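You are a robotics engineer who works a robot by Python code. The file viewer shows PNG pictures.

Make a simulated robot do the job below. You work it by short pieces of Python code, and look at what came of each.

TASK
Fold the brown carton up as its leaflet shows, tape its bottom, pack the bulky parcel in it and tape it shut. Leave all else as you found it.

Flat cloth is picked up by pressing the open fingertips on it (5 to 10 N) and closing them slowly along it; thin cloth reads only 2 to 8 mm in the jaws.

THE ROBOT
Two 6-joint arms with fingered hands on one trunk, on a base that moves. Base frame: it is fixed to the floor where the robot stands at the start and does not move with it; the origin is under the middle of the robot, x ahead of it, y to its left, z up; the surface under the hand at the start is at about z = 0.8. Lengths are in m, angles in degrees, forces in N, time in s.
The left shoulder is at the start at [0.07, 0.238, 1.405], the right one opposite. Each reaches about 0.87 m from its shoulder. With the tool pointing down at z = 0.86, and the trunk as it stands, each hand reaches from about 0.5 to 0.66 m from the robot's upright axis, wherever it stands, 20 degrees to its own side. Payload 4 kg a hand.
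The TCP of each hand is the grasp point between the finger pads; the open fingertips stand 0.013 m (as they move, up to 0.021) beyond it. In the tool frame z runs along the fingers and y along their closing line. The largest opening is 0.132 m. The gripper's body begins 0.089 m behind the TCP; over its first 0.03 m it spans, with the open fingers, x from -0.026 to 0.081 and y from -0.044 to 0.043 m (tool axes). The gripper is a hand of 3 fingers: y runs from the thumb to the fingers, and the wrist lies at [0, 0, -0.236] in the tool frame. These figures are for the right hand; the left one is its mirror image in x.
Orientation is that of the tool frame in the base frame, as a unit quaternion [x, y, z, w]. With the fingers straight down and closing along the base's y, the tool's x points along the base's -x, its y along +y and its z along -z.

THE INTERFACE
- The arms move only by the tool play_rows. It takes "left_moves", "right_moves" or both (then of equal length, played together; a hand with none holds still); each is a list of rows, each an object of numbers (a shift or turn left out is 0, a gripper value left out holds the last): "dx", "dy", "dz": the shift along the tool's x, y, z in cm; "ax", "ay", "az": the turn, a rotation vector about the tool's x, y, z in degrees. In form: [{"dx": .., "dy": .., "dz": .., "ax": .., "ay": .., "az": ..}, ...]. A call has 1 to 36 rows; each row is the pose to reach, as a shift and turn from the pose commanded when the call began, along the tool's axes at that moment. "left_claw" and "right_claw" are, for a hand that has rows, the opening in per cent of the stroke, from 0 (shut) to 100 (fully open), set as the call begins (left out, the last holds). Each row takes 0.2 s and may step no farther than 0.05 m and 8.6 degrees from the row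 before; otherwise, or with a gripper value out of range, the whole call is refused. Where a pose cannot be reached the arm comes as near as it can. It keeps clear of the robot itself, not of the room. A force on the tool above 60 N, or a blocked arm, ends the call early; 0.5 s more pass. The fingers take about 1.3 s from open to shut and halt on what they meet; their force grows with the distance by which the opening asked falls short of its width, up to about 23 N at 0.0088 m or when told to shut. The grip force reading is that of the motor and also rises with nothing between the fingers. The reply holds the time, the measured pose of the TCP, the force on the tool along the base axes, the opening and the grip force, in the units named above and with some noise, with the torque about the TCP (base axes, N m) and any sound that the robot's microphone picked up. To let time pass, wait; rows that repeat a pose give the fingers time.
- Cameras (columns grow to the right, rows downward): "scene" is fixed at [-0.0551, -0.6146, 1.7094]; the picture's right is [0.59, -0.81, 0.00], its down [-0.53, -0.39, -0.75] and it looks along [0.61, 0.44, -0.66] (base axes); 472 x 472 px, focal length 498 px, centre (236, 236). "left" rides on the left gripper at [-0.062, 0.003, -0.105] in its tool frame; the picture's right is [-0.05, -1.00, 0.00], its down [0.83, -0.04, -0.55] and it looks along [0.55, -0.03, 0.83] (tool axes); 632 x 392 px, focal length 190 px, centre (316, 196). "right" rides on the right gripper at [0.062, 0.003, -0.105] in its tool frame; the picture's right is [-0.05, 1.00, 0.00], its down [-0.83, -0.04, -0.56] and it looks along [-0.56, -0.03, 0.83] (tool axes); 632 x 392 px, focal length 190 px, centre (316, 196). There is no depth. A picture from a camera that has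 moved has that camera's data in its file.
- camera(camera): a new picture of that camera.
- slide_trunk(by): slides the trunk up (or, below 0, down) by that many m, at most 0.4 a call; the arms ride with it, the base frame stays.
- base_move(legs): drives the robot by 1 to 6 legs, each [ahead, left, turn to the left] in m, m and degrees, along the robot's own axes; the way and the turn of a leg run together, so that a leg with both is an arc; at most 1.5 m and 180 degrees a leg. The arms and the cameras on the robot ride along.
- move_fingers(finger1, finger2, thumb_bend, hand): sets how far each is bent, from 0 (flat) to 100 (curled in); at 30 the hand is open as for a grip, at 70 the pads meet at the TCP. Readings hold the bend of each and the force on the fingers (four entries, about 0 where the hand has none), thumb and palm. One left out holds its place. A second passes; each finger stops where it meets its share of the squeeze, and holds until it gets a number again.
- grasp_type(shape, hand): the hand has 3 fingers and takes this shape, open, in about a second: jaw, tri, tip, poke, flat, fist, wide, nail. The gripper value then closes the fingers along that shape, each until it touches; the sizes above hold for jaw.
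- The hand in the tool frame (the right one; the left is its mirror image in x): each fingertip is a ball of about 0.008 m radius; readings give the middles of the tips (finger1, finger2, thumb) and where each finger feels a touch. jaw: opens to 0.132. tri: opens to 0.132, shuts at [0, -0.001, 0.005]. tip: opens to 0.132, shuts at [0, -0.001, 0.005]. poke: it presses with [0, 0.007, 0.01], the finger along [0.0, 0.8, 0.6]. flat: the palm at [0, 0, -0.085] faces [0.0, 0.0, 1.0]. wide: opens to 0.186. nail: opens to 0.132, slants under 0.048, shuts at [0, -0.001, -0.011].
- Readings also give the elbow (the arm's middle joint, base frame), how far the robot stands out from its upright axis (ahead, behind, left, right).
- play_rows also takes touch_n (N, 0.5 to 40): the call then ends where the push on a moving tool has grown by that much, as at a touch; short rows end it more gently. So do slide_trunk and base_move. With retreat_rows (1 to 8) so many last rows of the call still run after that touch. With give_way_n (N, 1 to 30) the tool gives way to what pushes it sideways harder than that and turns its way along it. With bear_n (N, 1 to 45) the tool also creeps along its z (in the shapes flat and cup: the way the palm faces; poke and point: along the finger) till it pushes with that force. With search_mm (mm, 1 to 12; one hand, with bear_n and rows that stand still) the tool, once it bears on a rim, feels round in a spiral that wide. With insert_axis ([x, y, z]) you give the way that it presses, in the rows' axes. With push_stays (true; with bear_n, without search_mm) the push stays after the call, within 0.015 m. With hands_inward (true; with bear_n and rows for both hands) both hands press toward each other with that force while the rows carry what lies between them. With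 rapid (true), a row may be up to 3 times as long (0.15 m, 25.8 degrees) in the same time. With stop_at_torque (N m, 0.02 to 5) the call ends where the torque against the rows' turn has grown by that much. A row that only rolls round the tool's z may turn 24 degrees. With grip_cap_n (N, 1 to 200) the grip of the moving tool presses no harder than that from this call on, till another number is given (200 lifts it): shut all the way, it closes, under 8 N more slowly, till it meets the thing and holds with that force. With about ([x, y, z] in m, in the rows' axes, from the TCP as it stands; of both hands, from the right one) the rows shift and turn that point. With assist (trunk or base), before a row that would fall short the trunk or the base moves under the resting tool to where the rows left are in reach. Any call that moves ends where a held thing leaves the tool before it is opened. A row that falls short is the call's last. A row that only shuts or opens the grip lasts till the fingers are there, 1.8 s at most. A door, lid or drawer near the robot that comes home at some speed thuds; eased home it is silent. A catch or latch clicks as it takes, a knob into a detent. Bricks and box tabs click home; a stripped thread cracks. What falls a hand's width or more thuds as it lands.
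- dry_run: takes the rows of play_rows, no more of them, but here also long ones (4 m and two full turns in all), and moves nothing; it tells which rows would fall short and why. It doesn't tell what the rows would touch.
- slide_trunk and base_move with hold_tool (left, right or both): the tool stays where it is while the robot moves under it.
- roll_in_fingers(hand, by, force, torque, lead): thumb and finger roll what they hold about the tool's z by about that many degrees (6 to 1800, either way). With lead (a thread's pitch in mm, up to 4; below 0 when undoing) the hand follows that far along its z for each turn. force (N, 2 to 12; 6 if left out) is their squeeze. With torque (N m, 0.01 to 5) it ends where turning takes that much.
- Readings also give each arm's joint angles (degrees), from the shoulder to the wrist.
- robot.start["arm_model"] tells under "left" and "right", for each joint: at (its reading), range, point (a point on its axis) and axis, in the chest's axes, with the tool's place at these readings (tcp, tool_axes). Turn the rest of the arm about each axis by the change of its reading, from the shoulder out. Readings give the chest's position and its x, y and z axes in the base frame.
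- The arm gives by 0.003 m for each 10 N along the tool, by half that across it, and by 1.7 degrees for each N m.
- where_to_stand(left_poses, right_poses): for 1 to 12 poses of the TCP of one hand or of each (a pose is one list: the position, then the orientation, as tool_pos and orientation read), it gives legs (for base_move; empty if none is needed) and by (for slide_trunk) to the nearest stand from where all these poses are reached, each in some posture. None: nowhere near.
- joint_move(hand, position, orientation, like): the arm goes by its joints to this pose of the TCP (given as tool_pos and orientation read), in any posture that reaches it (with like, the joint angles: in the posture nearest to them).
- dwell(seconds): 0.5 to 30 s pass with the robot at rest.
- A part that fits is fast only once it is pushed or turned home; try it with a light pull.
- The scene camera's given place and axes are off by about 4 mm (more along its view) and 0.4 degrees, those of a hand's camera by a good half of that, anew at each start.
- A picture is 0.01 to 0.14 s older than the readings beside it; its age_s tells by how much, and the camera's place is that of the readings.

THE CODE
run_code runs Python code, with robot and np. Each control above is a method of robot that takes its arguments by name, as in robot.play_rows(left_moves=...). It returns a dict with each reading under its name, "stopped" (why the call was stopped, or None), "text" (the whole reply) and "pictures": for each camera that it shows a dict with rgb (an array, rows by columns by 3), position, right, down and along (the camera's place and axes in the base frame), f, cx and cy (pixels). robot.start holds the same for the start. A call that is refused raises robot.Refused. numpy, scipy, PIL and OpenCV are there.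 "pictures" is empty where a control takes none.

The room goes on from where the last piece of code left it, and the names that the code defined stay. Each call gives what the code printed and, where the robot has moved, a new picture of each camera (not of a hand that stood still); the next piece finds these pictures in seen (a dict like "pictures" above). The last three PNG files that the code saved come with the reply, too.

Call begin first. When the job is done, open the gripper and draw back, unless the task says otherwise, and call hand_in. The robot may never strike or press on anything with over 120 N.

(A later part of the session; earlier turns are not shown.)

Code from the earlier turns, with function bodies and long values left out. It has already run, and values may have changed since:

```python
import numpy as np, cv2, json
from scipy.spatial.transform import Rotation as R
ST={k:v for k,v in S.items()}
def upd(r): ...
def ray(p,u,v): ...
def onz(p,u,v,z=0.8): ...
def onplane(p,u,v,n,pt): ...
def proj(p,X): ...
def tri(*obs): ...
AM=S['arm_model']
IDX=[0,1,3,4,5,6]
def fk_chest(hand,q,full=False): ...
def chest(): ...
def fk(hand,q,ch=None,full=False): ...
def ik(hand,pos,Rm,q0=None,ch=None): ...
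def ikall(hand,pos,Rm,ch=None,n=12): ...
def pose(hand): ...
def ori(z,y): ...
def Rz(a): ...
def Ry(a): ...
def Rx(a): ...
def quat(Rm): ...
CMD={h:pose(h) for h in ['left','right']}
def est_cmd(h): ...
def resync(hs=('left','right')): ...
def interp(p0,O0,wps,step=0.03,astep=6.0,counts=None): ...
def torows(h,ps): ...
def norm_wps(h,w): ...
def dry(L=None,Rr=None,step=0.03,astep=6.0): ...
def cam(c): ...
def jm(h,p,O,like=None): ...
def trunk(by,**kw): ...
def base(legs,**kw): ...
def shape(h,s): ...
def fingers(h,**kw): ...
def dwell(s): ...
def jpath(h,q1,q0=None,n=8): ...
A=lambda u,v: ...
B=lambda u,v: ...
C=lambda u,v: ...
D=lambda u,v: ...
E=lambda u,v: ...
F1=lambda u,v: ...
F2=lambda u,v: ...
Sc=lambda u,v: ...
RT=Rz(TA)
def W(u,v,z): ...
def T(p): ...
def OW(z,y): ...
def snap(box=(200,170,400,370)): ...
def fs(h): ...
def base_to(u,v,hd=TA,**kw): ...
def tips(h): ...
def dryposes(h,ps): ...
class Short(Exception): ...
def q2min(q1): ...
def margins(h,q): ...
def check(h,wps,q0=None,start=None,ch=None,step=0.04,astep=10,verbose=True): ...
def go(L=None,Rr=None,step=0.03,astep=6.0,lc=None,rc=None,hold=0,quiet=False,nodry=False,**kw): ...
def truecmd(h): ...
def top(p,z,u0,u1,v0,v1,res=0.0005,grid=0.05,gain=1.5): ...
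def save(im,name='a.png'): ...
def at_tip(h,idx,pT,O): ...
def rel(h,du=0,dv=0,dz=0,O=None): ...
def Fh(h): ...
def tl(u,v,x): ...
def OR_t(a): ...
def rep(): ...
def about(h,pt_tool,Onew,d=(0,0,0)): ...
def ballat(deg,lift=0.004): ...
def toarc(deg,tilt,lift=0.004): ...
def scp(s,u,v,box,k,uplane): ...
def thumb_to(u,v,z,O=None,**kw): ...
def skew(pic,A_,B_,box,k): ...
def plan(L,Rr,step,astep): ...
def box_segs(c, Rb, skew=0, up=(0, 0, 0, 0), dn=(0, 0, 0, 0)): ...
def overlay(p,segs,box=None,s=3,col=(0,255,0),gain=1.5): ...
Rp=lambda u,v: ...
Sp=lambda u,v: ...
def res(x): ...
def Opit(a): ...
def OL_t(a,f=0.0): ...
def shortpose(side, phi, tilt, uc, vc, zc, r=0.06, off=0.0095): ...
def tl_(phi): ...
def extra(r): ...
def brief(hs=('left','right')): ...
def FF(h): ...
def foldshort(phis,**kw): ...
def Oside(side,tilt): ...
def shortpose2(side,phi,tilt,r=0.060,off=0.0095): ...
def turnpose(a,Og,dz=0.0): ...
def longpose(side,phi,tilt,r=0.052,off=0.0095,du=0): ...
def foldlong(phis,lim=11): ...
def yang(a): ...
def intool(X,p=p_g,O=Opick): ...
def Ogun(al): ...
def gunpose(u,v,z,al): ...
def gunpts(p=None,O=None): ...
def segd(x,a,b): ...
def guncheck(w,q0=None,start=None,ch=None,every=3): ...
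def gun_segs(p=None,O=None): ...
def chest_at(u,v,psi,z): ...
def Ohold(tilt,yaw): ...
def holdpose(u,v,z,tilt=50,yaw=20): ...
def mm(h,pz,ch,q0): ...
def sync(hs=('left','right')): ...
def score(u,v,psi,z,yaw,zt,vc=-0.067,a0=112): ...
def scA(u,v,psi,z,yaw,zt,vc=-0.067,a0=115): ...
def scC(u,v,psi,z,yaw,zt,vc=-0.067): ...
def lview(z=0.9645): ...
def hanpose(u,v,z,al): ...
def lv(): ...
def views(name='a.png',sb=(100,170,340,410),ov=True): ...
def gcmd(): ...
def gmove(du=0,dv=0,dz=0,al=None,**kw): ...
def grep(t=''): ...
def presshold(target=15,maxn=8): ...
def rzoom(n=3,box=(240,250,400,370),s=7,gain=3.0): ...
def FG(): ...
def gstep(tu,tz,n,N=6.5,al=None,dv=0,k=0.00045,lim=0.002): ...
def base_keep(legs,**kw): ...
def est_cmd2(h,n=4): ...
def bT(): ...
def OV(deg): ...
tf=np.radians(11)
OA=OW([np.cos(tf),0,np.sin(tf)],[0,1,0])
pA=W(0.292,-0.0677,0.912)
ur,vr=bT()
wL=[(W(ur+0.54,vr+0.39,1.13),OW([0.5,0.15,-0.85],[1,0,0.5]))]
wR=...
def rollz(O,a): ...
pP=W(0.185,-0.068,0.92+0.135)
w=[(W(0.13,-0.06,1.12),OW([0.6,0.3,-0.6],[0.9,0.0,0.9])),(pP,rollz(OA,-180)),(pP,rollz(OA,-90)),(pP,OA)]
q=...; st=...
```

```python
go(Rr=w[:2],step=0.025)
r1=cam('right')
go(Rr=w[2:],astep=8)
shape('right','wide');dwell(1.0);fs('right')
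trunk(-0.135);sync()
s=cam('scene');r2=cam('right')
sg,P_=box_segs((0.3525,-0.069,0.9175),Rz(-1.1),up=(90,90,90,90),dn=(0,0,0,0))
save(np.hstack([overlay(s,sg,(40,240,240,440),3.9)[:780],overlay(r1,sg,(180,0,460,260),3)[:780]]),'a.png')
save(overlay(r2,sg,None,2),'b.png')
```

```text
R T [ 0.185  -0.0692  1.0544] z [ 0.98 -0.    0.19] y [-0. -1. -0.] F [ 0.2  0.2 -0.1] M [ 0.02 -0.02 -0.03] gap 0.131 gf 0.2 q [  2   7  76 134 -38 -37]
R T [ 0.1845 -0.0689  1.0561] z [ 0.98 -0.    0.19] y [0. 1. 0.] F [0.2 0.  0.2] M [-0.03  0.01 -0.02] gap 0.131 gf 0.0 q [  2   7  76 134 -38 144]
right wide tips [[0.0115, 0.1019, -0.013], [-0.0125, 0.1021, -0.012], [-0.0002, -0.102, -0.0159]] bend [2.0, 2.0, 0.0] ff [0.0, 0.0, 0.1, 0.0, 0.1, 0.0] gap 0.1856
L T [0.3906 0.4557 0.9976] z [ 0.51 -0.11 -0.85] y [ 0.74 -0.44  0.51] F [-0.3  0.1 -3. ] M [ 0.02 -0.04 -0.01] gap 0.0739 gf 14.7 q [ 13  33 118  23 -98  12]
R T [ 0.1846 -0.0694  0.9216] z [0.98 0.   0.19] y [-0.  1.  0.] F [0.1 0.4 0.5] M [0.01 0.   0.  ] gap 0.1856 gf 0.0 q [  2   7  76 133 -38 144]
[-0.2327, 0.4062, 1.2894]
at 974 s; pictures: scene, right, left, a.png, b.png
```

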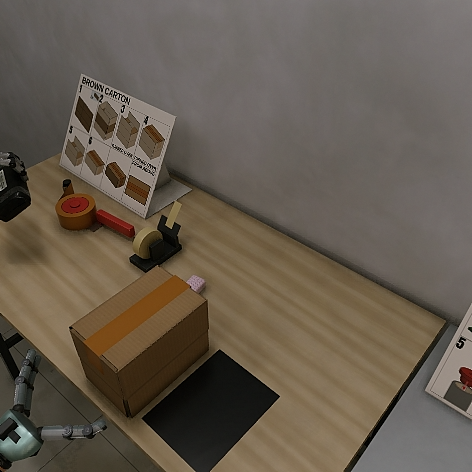

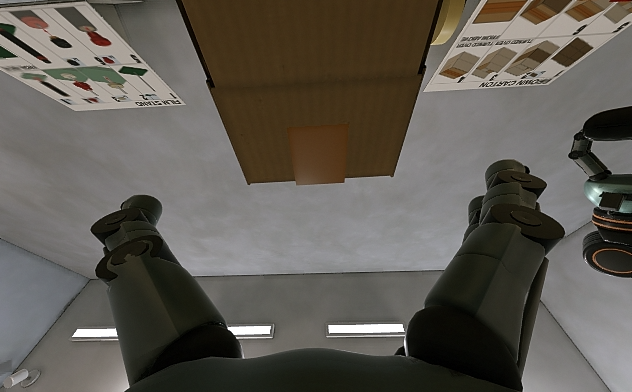

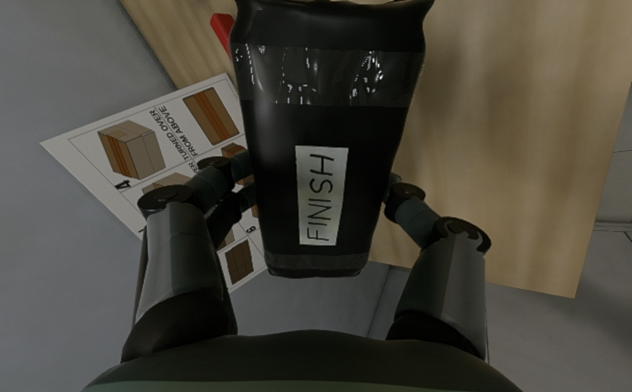

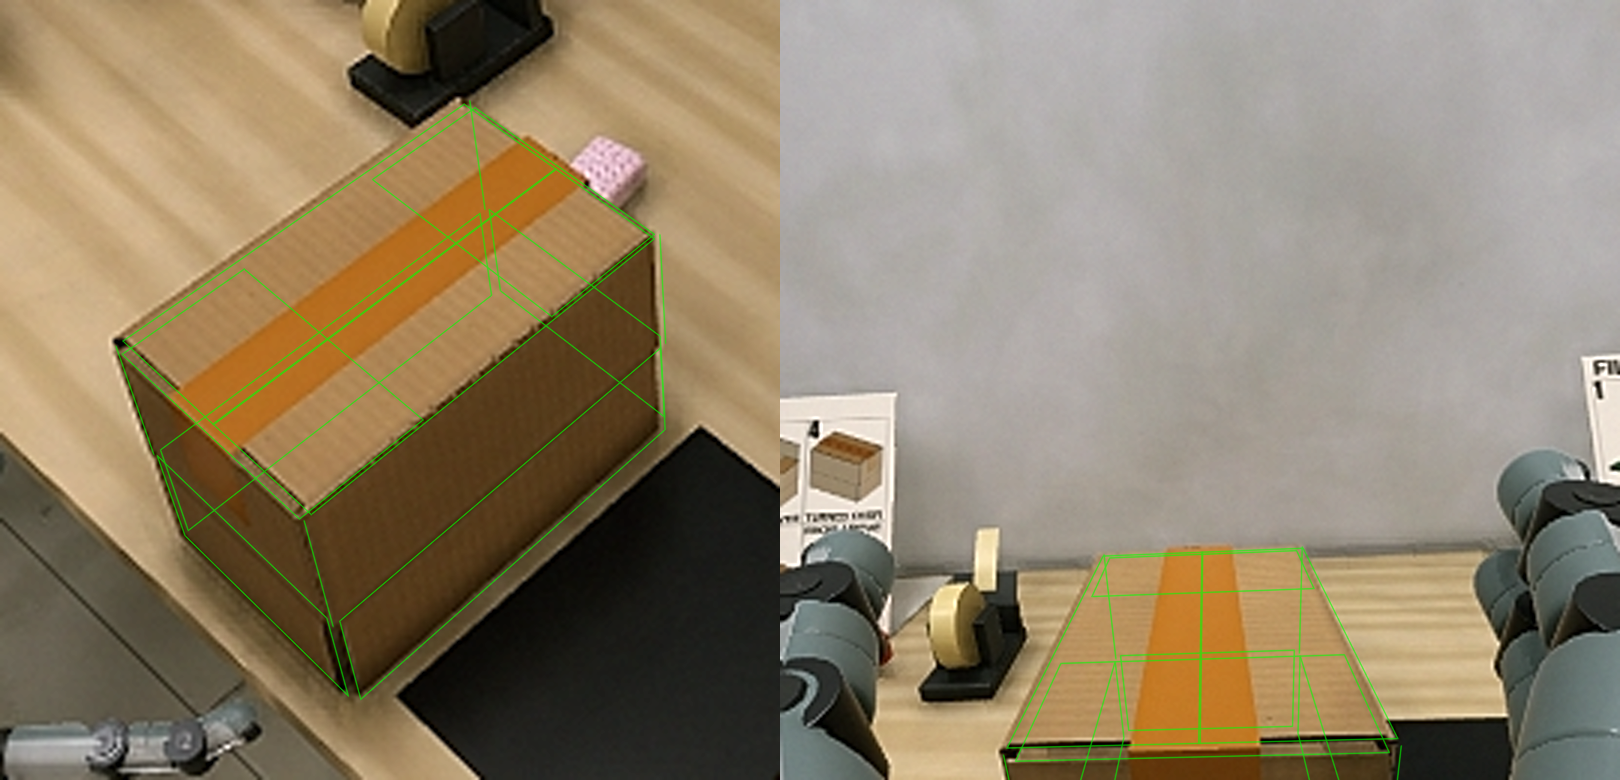

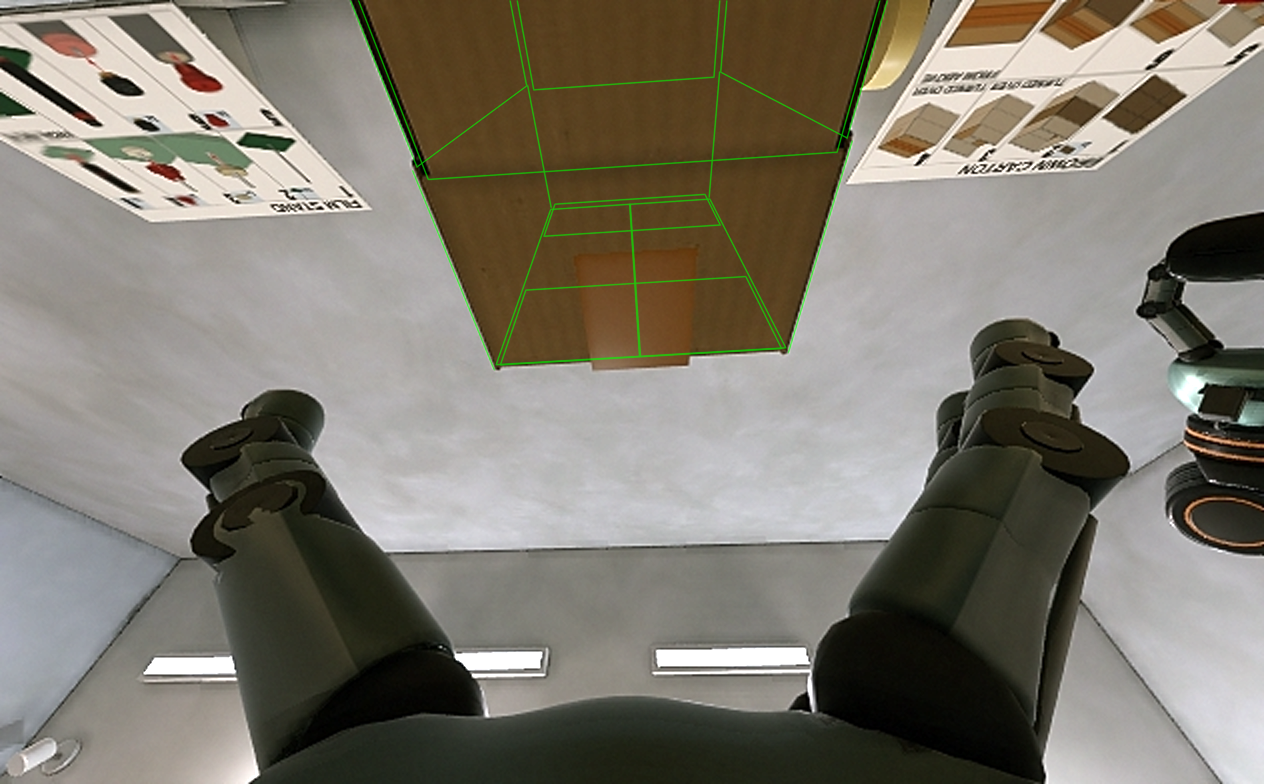

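```python
OA1=Rz(-1.1)@OA
go(Rr=(W(0.215,-0.0665,0.90),OA1),step=0.01,quiet=True)
go(Rr=(W(0.2505,-0.0665,0.905),OA1),step=0.005,touch_n=3);sync()
go(Rr=rel('right'),rc=0,hold=14,grip_cap_n=10);fs('right');print(tips('right'))
print({k:v for k,v in ST.items() if k.startswith('right') and 'touch' in k})
s=cam('scene');save(overlay(s,sg,(20,280,220,472),4),'a.png')
```

```text
R T [ 0.2482 -0.0668  0.9041] z [ 0.98 -0.02  0.19] y [ 0.02  1.   -0.01] F [0.8 0.6 0.6] M [-0.01 -0.03  0.05] gap 0.1856 gf 0.0 q [ 14   2  58 136 -41 134]
R T [ 0.248  -0.067   0.9042] z [ 0.98 -0.02  0.19] y [ 0.02  1.   -0.  ] F [ 0.5 -0.4  0.3] M [-0.01  0.02 -0.06] gap 0.1493 gf 9.5 q [ 14   2  58 136 -41 134]
right wide tips [[0.0127, 0.0833, 0.0005], [-0.0122, 0.0817, 0.0004], [-0.0002, -0.0786, 0.0009]] bend [21.0, 22.0, 22.0] ff [4.8, 4.0, 0.1, 0.1, 9.3, 0.1] gap 0.1493
[[ 0.2525  0.0161  0.8915]
 [ 0.2475  0.0147  0.9159]
 [ 0.2474 -0.1456  0.9049]]
{'right_touch': [[0.0126, 0.0757, -0.008], [-0.0116, 0.076, -0.0029], [0.0, -0.0712, -0.0072]]}
at 983 s; pictures: scene, right, a.png
```

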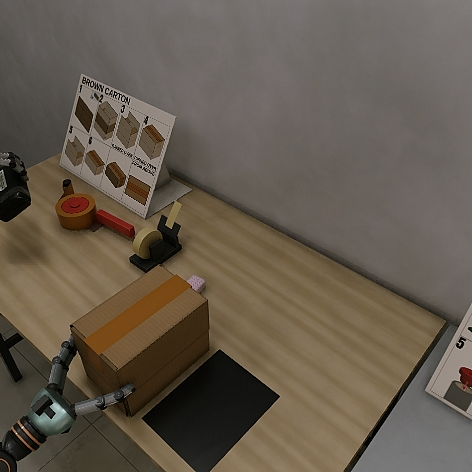

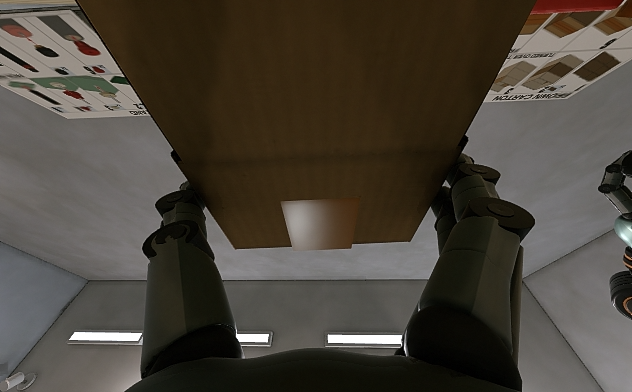

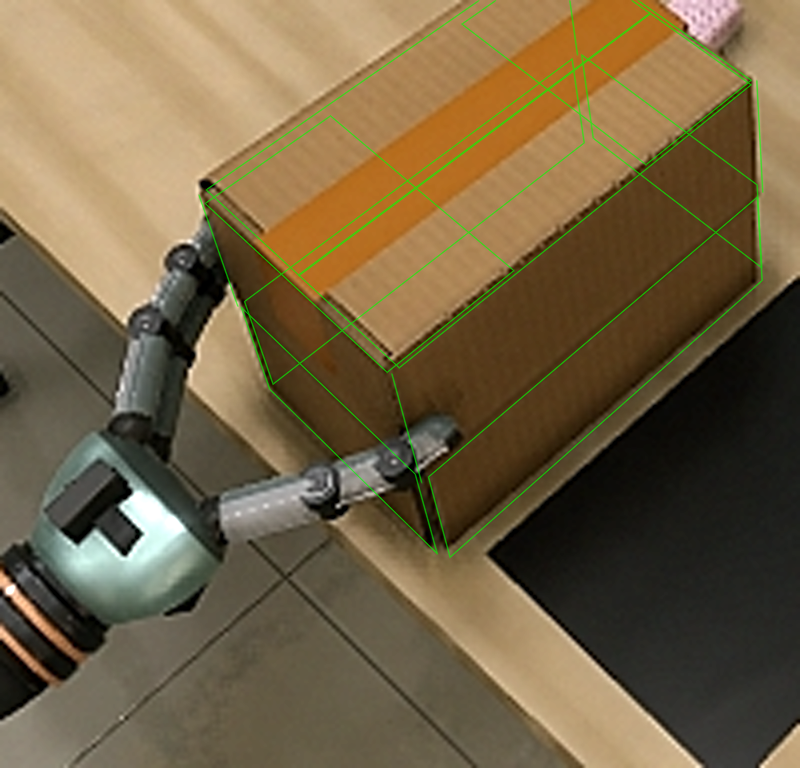

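```python
go(Rr=rel('right'),rc=100,hold=6,quiet=True)
go(Rr=rel('right',0.011,0.002,0),step=0.004,hold=2,quiet=True)
go(Rr=rel('right'),rc=0,hold=14,grip_cap_n=18);fs('right');print(tips('right'),ST['right_touch'])
s=cam('scene');save(overlay(s,sg,(20,280,220,472),4),'a.png')
```

```text
R T [ 0.2619 -0.0637  0.9057] z [ 0.98 -0.02  0.19] y [ 0.02  1.   -0.01] F [-0.1 -0.2  0.5] M [-0.01 -0.    0.02] gap 0.1528 gf 18.2 q [ 16   1  56 136 -41 133]
right wide tips [[0.0122, 0.0824, 0.0001], [-0.0122, 0.0812, 0.0005], [0.0006, -0.0799, 0.0004]] bend [23.0, 23.0, 24.0] ff [10.1, 9.6, 0.0, 0.1, 20.0, 0.0] gap 0.1528
[[ 0.2658  0.0186  0.8933]
 [ 0.2614  0.0176  0.9173]
 [ 0.2611 -0.1436  0.9056]] [[0.0118, 0.0743, -0.0142], [-0.0116, 0.0733, -0.0112], [0.0004, -0.0729, -0.0138]]
at 991 s; pictures: scene, right, a.png
```

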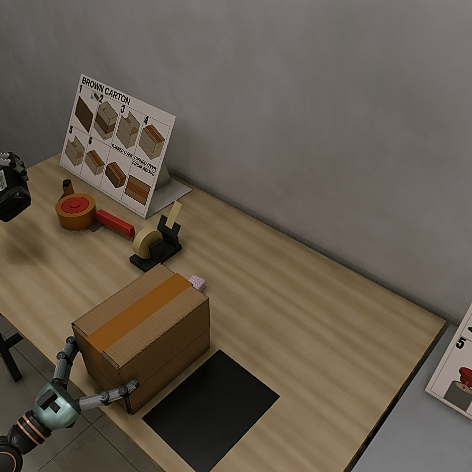

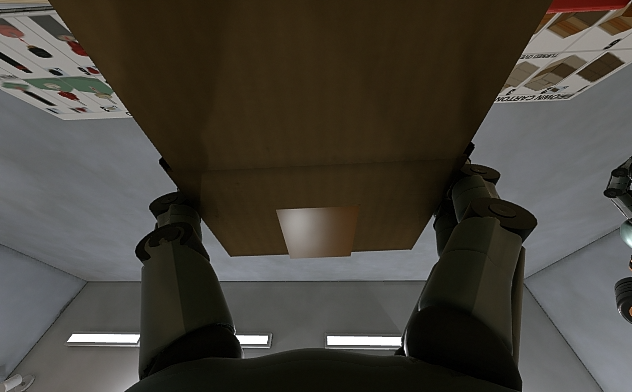

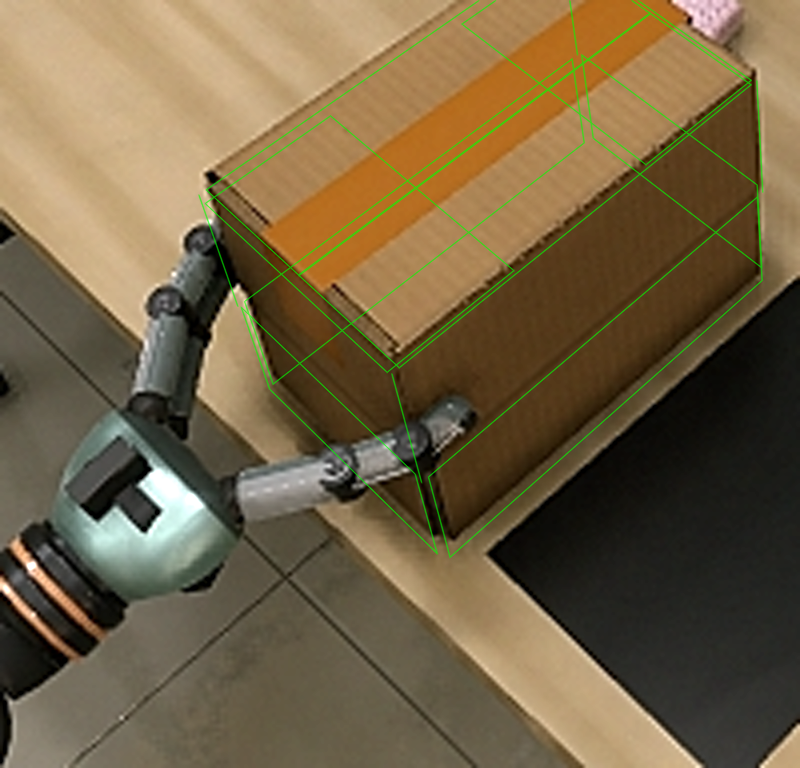

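```python
sync()
p0,O0=pose('right')
cB=O0.T@(W(0.3595,-0.066,0.9175)-p0);RB=O0.T@RT@Rz(-1.1)
def held_segs(h='right',**k):
    p,O=pose(h);return box_segs(T(p+O@cB),RT.T@O@RB,**({'up':(90,90,90,90),'dn':(0,0,0,0)}|k))[0]
go(Rr=rel('right',0,0,0.02),step=0.004,hold=2);dwell(3);fs('right');print(ST['right_touch'],Fh('right'),ST['right_moment'])
s=cam('scene');r=cam('right');save(np.hstack([overlay(s,held_segs(),(20,240,252,472),3.38)[:784],overlay(r,held_segs(),(100,0,532,392),2)]),'a.png')
```

```text
R T [ 0.2603 -0.066   0.9253] z [ 0.98 -0.02  0.19] y [ 0.02  1.   -0.01] F [ 0.3 -0.7 -1.9] M [-0.02  0.12  0.  ] gap 0.1527 gf 18.2 q [ 14   1  62 131 -38 139]
right wide tips [[0.0122, 0.0824, 0.0001], [-0.0117, 0.0812, 0.001], [0.0006, -0.0799, 0.0004]] bend [23.0, 24.0, 15.0] ff [10.1, 8.5, 0.0, 0.0, 19.2, 0.1] gap 0.1523
[[0.0115, 0.074, -0.0144], [-0.011, 0.0738, -0.0091], [0.0001, -0.073, -0.0155]] [-0.0648 -0.4072 -1.6   ] [-0.03, 0.11, -0.01]
at 997 s; pictures: scene, right, a.png
```

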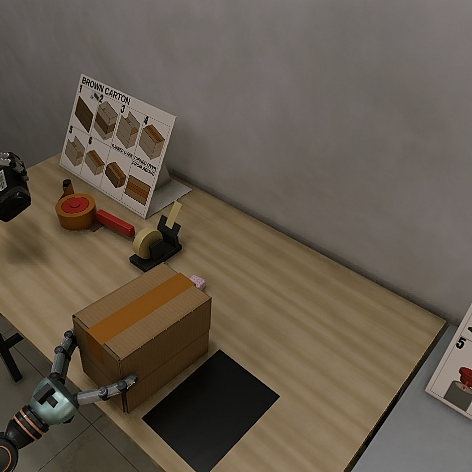

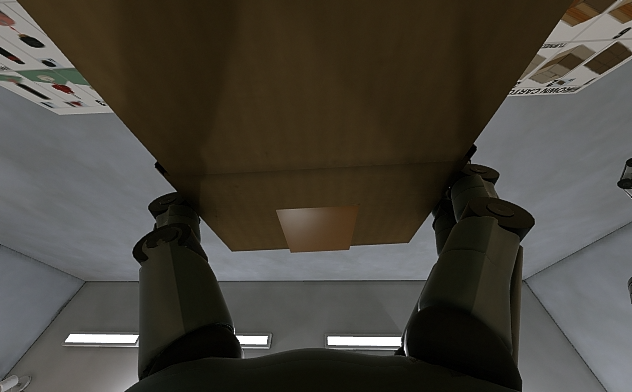

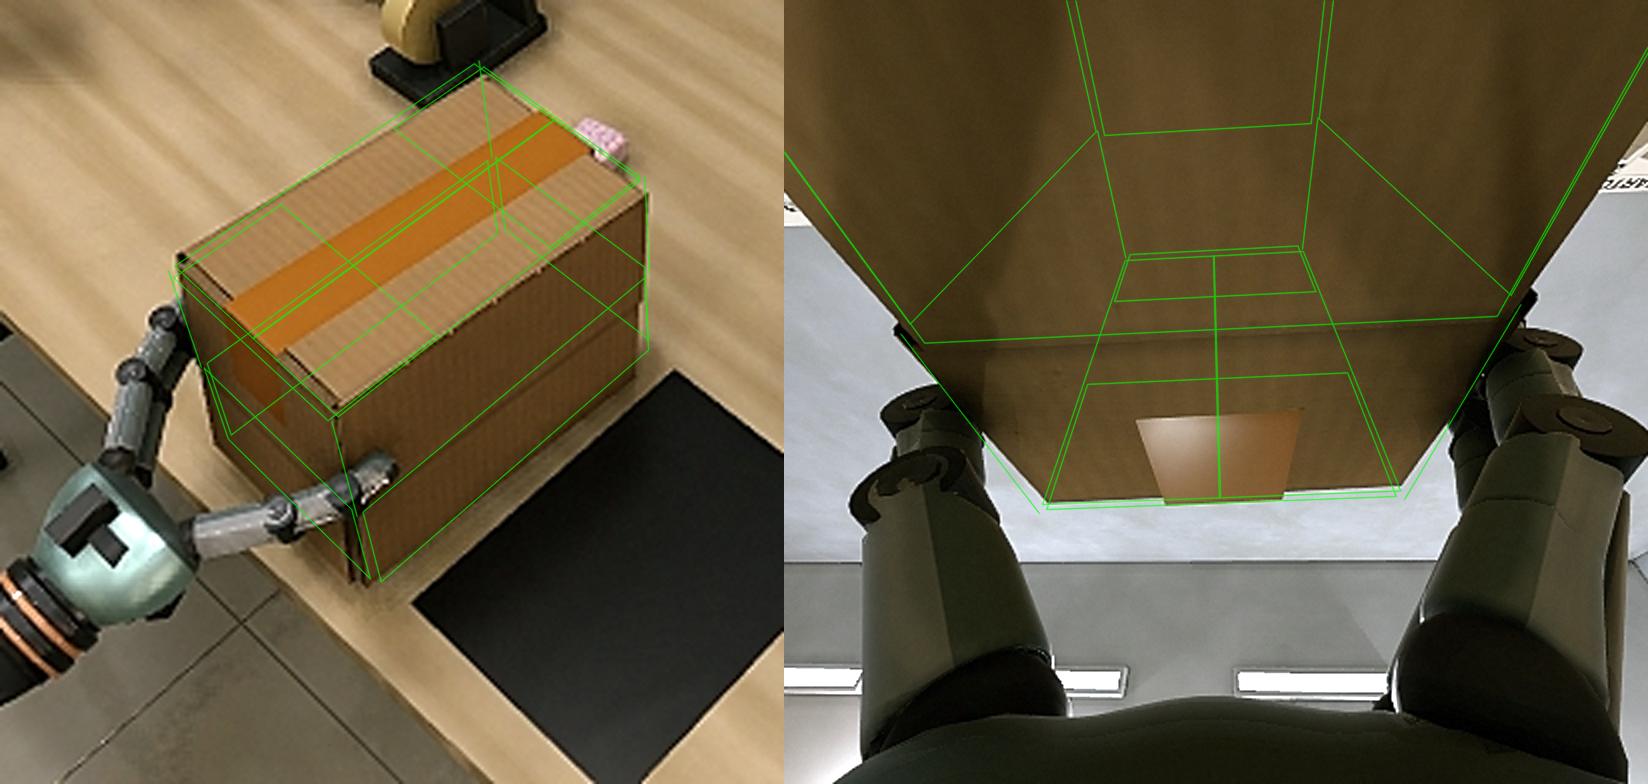

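```python
go(Rr=rel('right'),rc=0,hold=5,grip_cap_n=24,quiet=True)
go(Rr=rel('right',0,0,0.02),step=0.004,hold=2);ra=cam('right');dwell(4);fs('right');print(ST['right_touch'],Fh('right'),ST['right_moment'])
s=cam('scene');r=cam('right');save(np.hstack([overlay(s,held_segs(),(20,240,252,472),3.38)[:784],overlay(r,held_segs(),(100,0,532,392),2)]),'a.png')
save(np.hstack([overlay(x,[],(200,180,440,280),3,gain=2.5) for x in (ra,r)]),'b.png')
```

```text
R T [ 0.2612 -0.0651  0.9458] z [ 0.98 -0.02  0.19] y [ 0.02  1.   -0.01] F [-1.2 -0.2 -0.4] M [-0.01  0.05 -0.02] gap 0.1499 gf 22.7 q [ 13   1  68 127 -35 144]
right wide tips [[0.012, 0.0812, -0.0005], [-0.0116, 0.0813, 0.0004], [0.0, -0.0816, -0.0006]] bend [24.0, 24.0, 15.0] ff [13.5, 11.7, 0.1, 0.1, 25.7, 0.0] gap 0.1498
[[0.0124, 0.0737, -0.015], [-0.0117, 0.0738, -0.0079], [0.001, -0.0725, -0.0137]] [-0.0822 -0.208  -0.8   ] [0.02, 0.08, -0.01]
at 1004 s; pictures: scene, right, a.png, b.png
```

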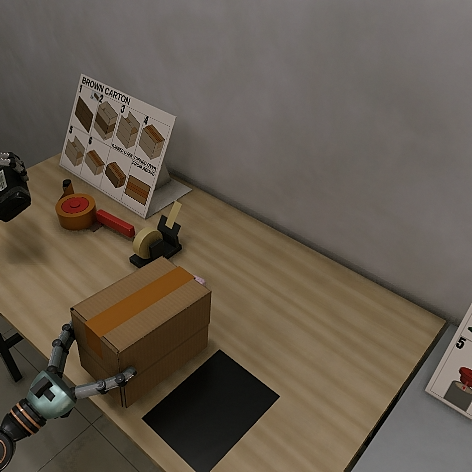

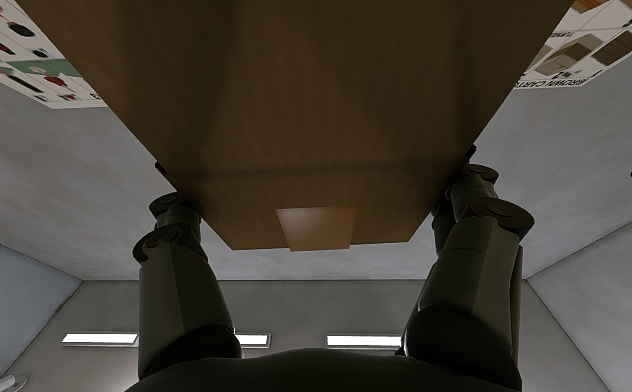

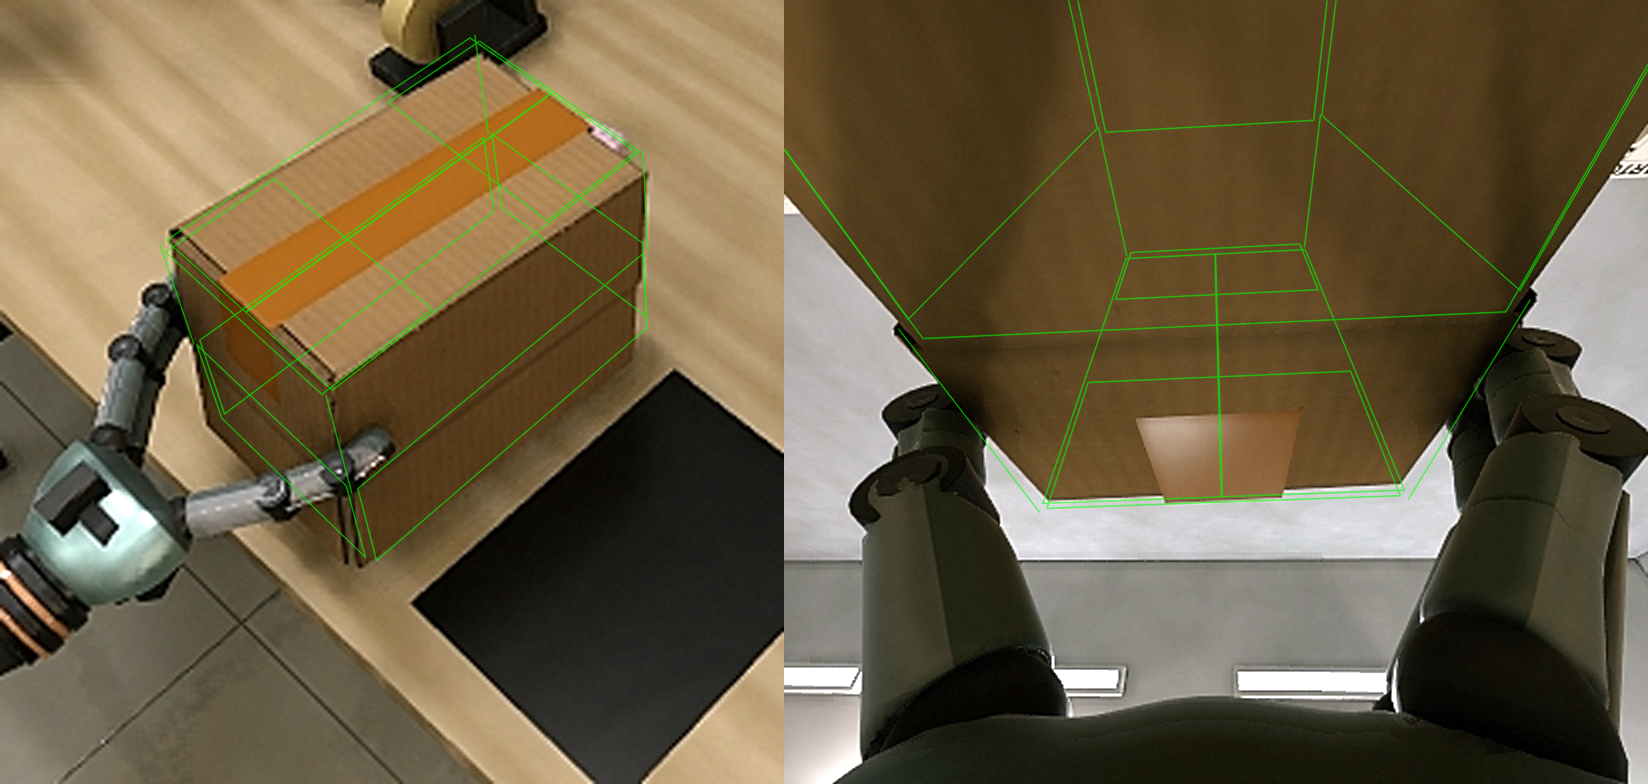

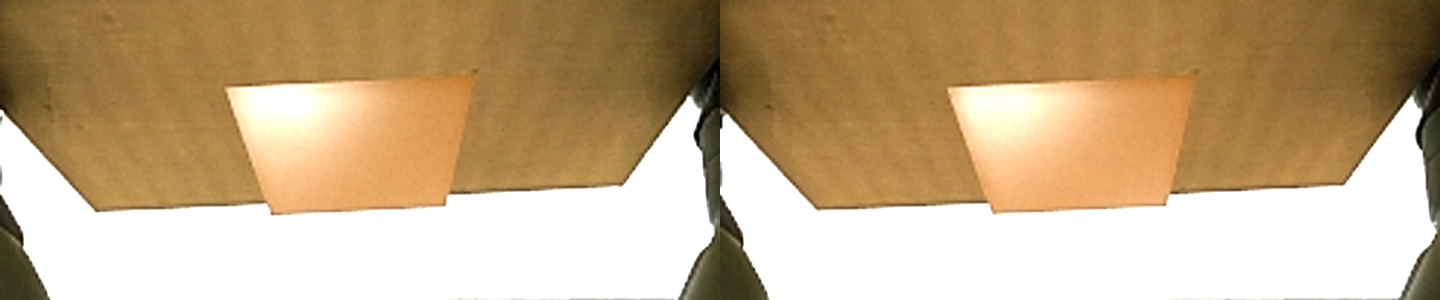

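```python
ax=RT@Rz(-1.1)@np.array([1.,0,0])
Oc=CMD['right'][1];p2=W(0.255,-0.066,0.985)
def rollu(a): return R.from_rotvec(np.radians(a)*ax).as_matrix()@Oc
w=[(p2,Oc),(p2,rollu(-45)),(p2,rollu(-90)),(p2+[0,0,-0.01],rollu(-135)),(p2+[0,0,-0.03],rollu(-180))]
q=np.array(ST['right_joint angles'],float);st=CMD['right']
for x in w:
    q,_=check('right',[x],q,st);st=x
go(Rr=w[:3],step=0.008,astep=4);fs('right');print(ST['right_touch'])
```

```text
right end q [ 11.   2.  77. 118. -31. 156.] err 0.00 jump 6 min|q6| 31 {'body': 11}
right end q [ 14.   6.  75. 109. -38. 123.] err 0.00 jump 7 min|q6| 33 {'body': 12}
right end q [ 14.   8.  80.  92. -41.  97.] err 0.00 jump 6 min|q6| 39 {}
right end q [ 13.   6.  86.  72. -40.  70.] err 0.00 jump 6 min|q6| 40 {}
right end q [ 10.   2.  89.  56. -34.  35.] err 0.00 jump 8 min|q6| 34 {'body': 11}
R T [ 0.255  -0.067   0.9857] z [ 0.99  0.17 -0.01] y [-0.01  0.   -1.  ] F [-0.4  0.1 -0.8] M [ 0.01  0.14 -0.02] gap 0.1497 gf 22.7 q [ 14   8  82  90 -40  99]
right wide tips [[0.0118, 0.0822, 0.0006], [-0.0116, 0.0813, 0.0004], [-0.0003, -0.0796, -0.0004]] bend [23.0, 24.0, 27.0] ff [13.8, 10.7, 0.0, 0.0, 23.9, 0.0] gap 0.1497
[[0.0123, 0.0732, -0.0153], [-0.0112, 0.0739, -0.0096], [0.0008, -0.0732, -0.0137]]
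at 1010 s; pictures: scene, right
```

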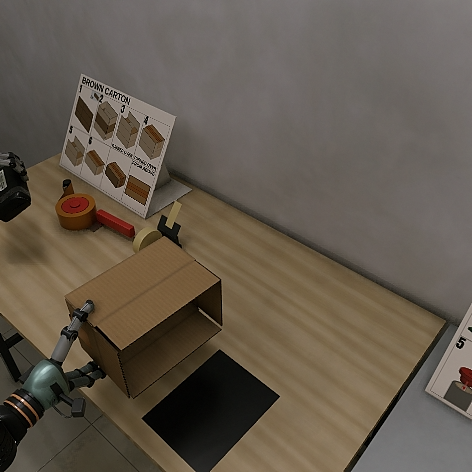

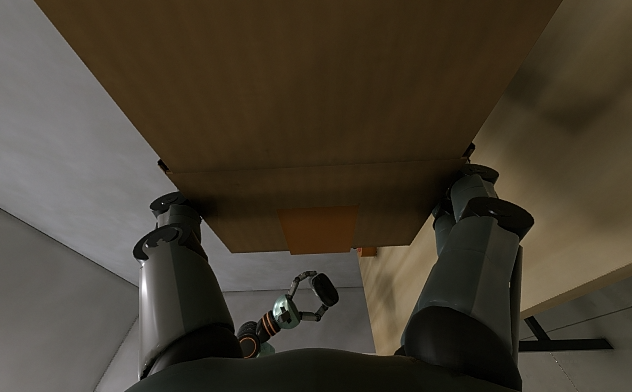

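```python
go(Rr=w[3:],step=0.008,astep=4,hold=3);fs('right');print(ST['right_touch'])
s=cam('scene');r=cam('right');save(np.hstack([overlay(s,held_segs(),(20,200,252,432),3.38)[:784],overlay(r,held_segs(),(100,0,532,392),2)]),'a.png')
```

```text
R T [ 0.2555 -0.0662  0.9539] z [ 0.98 -0.03 -0.2 ] y [-0.03 -1.    0.  ] F [-0.5  0.2 -0.5] M [-0.02  0.06  0.04] gap 0.1493 gf 23.4 q [ 10   2  90  55 -34  37]
right wide tips [[0.0121, 0.081, 0.0004], [-0.0116, 0.0813, 0.0004], [0.0008, -0.0817, -0.0005]] bend [24.0, 24.0, 27.0] ff [14.2, 9.9, 0.0, 0.0, 24.3, 0.0] gap 0.1493
[[0.012, 0.0745, -0.0145], [-0.0107, 0.0736, -0.0093], [-0.0006, -0.0728, -0.0138]]
at 1015 s; pictures: scene, right, a.png
```

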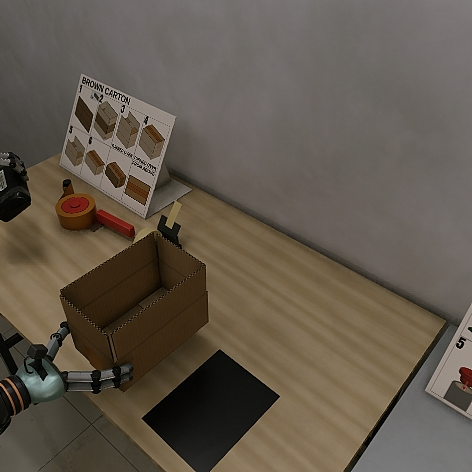

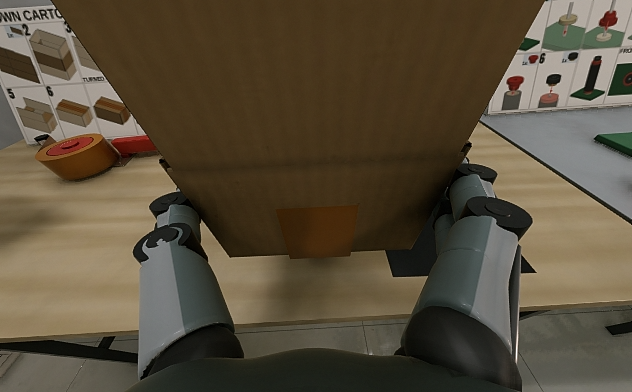

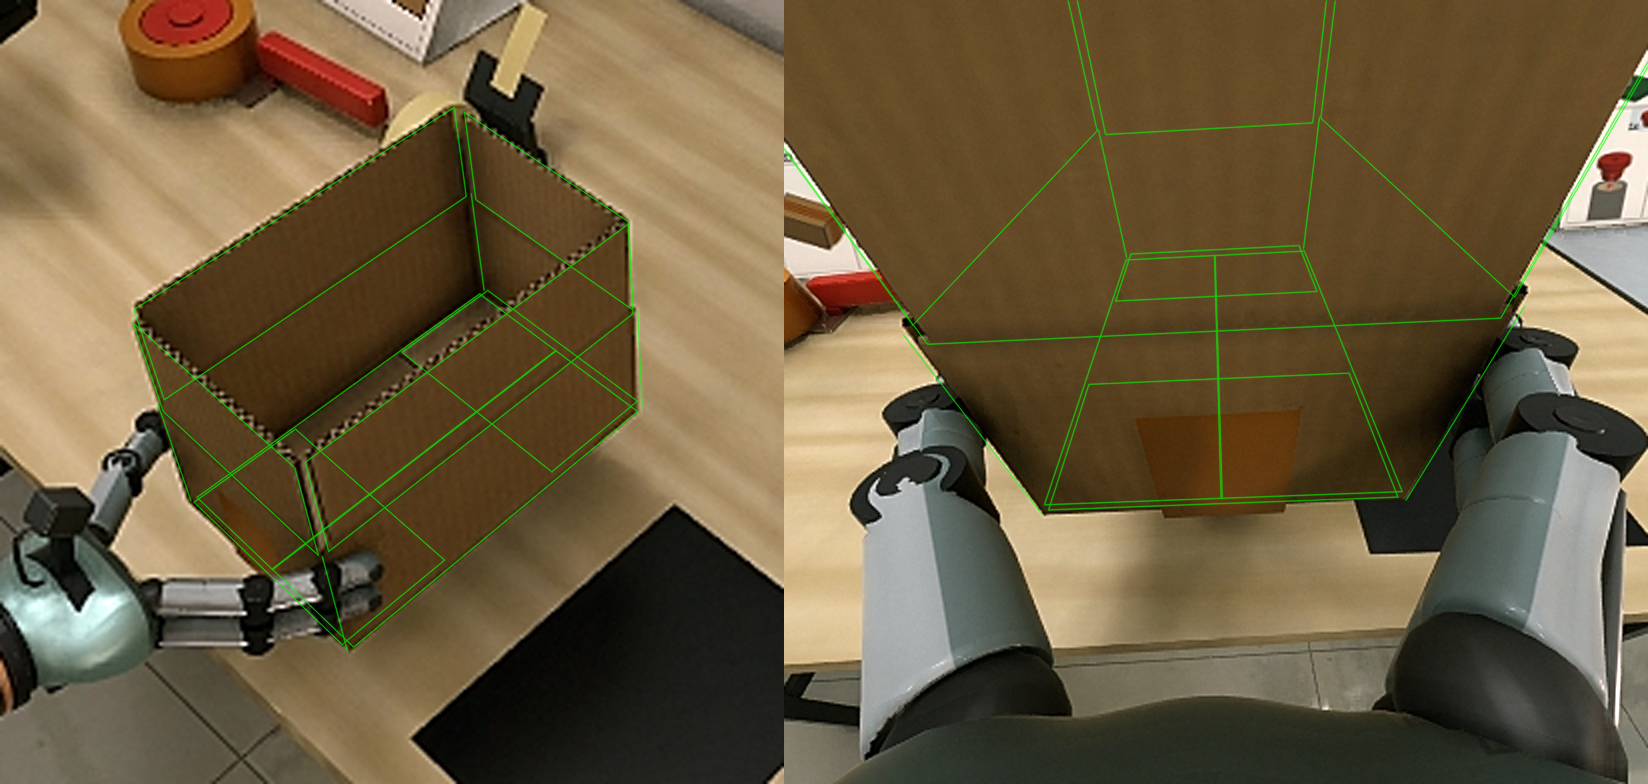

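```python
Oc=CMD['right'][1]
w=[(W(0.22,0.02,0.954),Rz(30)@Oc),(W(0.17,0.075,0.954),Rz(61.5)@Oc)]
q=np.array(ST['right_joint angles'],float);st=CMD['right']
for x in w:
    q,_=check('right',[x],q,st);st=x
go(Rr=w,step=0.008,astep=3);fs('right');print(ST['right_touch'])
```

```text
right end q [ 12.   6.  86.  79. -61.  16.] err 0.00 jump 12 min|q6| 42 {'body': 14}
right end q [ 22.   7.  72.  85. -92.   4.] err 0.00 jump 8 min|q6| 68 {}
R T [0.1703 0.0757 0.9538] z [ 0.49  0.85 -0.19] y [ 0.86 -0.5   0.  ] F [-0.7  0.4 -0.2] M [-0.1   0.04  0.01] gap 0.1493 gf 22.6 q [ 21   7  74  86 -92   4]
right wide tips [[0.0121, 0.081, 0.0004], [-0.0116, 0.0813, 0.0004], [0.0008, -0.0817, -0.0005]] bend [24.0, 24.0, 27.0] ff [13.8, 10.3, 0.0, 0.0, 24.4, 0.0] gap 0.1493
[[0.0126, 0.0747, -0.013], [-0.0103, 0.0737, -0.0086], [-0.0002, -0.0732, -0.0144]]
at 1020 s; pictures: scene, right
```

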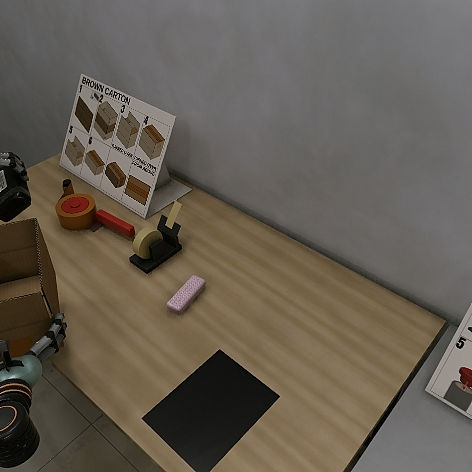

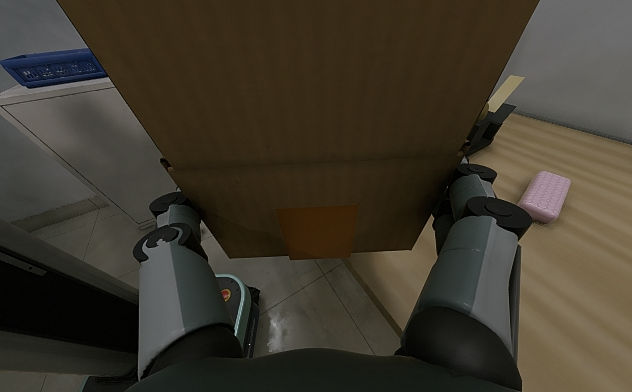

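```python
base_to(-0.197,-0.012);sync();fs('right')
p,O=pose('right');cc=T(p+O@cB);Rc=RT.T@O@RB;print(cc,Rc.round(3))
s=cam('scene');save(overlay(s,held_segs(),(0,180,252,432),3.4),'a.png')
```

```text
L T [0.3525 0.3678 0.997 ] z [ 0.5   0.15 -0.85] y [ 0.86 -0.02  0.51] F [-0.5  0.3 -3.1] M [-0.01  0.02  0.01] gap 0.074 gf 15.2 q [ 13  33 118  23 -98  12]
R T [ 0.3478 -0.0715  0.9547] z [ 0.02  0.98 -0.19] y [ 1.   -0.02  0.  ] F [ 0.3  0.2 -2. ] M [-0.1   0.   -0.01] gap 0.1493 gf 23.0 q [ 21   7  74  86 -91   4]
[-0.1875, -0.0009, -4.2]
base T [-0.1867 -0.0172  0.    ]
right wide tips [[0.0121, 0.081, 0.0004], [-0.0116, 0.0813, 0.0004], [0.0008, -0.0817, -0.0005]] bend [24.0, 24.0, 27.0] ff [13.5, 10.3, 0.0, 0.0, 24.3, 0.0] gap 0.1493
[0.349  0.0266 0.9428] [[ 0.01   1.    -0.004]
 [ 1.    -0.01   0.006]
 [ 0.006 -0.004 -1.   ]]
at 1026 s; pictures: scene, right, left, a.png
```

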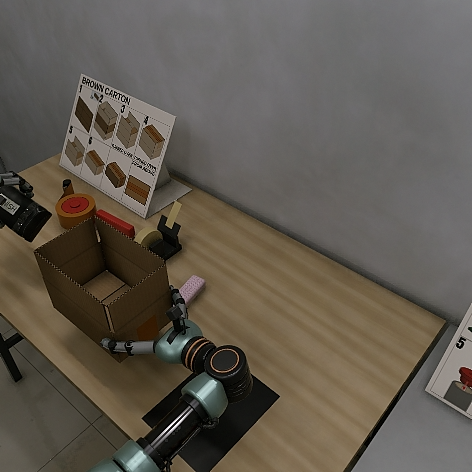

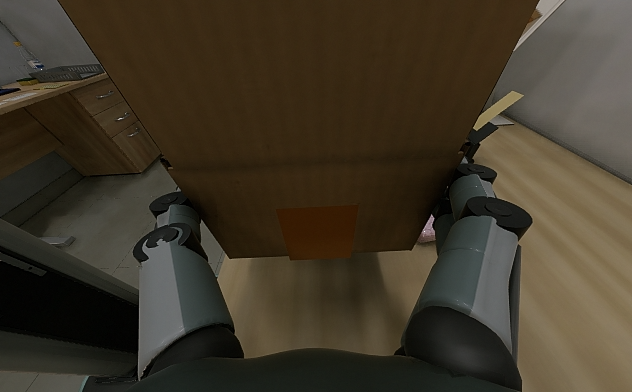

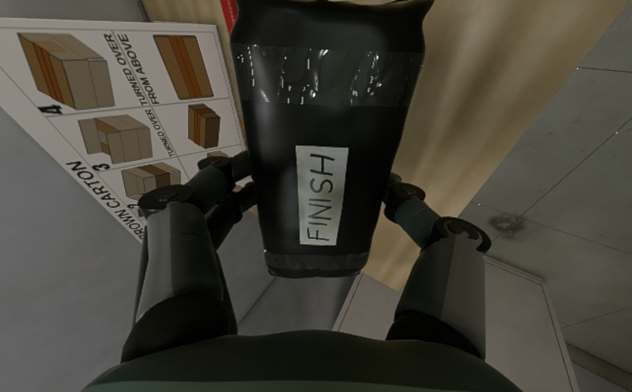

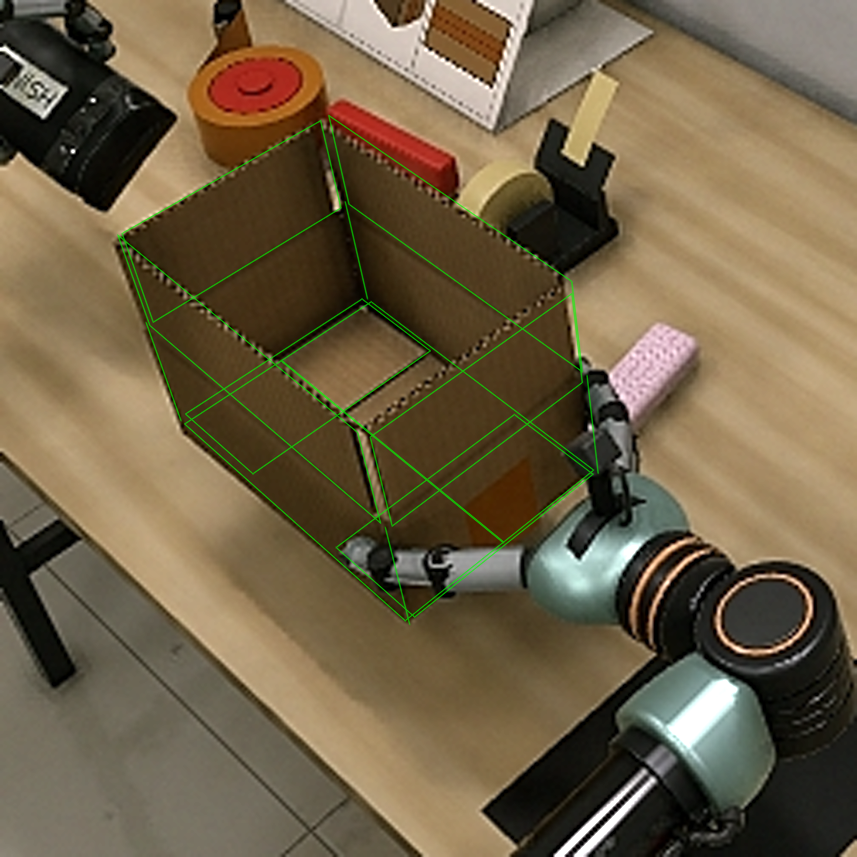

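```python
O2=Rz(0.6)@CMD['right'][1]
w=[(W(0.338,-0.070,0.872),O2)]
check('right',w+[(W(0.338,-0.070,0.855),O2)])
go(Rr=w,step=0.008,hold=3,quiet=True);print(Fh('right'),ST['right_moment'])
for k in range(9):
    go(Rr=rel('right',0,0,-0.002),hold=3,quiet=True);print(T(pose('right')[0]),Fh('right').round(1),ST['right_moment'])
    if Fh('right')[2]>1.0:break
s=cam('scene');save(overlay(s,held_segs(),(0,200,252,452),3.4),'a.png')
```

```text
right end q [ 24.   6.  50.  84. -90. -16.] err 0.00 jump 7 min|q6| 90 {}
[ 0.2167 -0.1818 -1.7   ] [-0.07, -0.02, 0.01]
[ 0.3371 -0.0691  0.8714] [ 0.2  0.  -1.2] [-0.12, 0.0, 0.02]
[ 0.3367 -0.0697  0.8673] [ 0.6 -0.9 -1.2] [-0.07, 0.03, 0.01]
[ 0.3376 -0.0683  0.8646] [ 0.1  0.5 -0.6] [-0.08, -0.01, -0.03]
[ 0.3377 -0.0692  0.8645] [ 0.6 -1.  -0.7] [-0.14, 0.04, -0.02]
[ 0.3377 -0.0701  0.862 ] [ 0.5  0.8 -0.8] [-0.07, 0.01, 0.01]
[ 0.3381 -0.0697  0.8601] [-0.1 -0.6 -0.9] [0.01, 0.02, 0.01]
[ 0.3364 -0.069   0.8591] [0.2 0.3 0.5] [-0.08, -0.11, 0.04]
[ 0.3364 -0.0694  0.8587] [-0.5  0.8  6.6] [-0.16, 0.02, 0.02]
at 1036 s; pictures: scene, right, a.png
```

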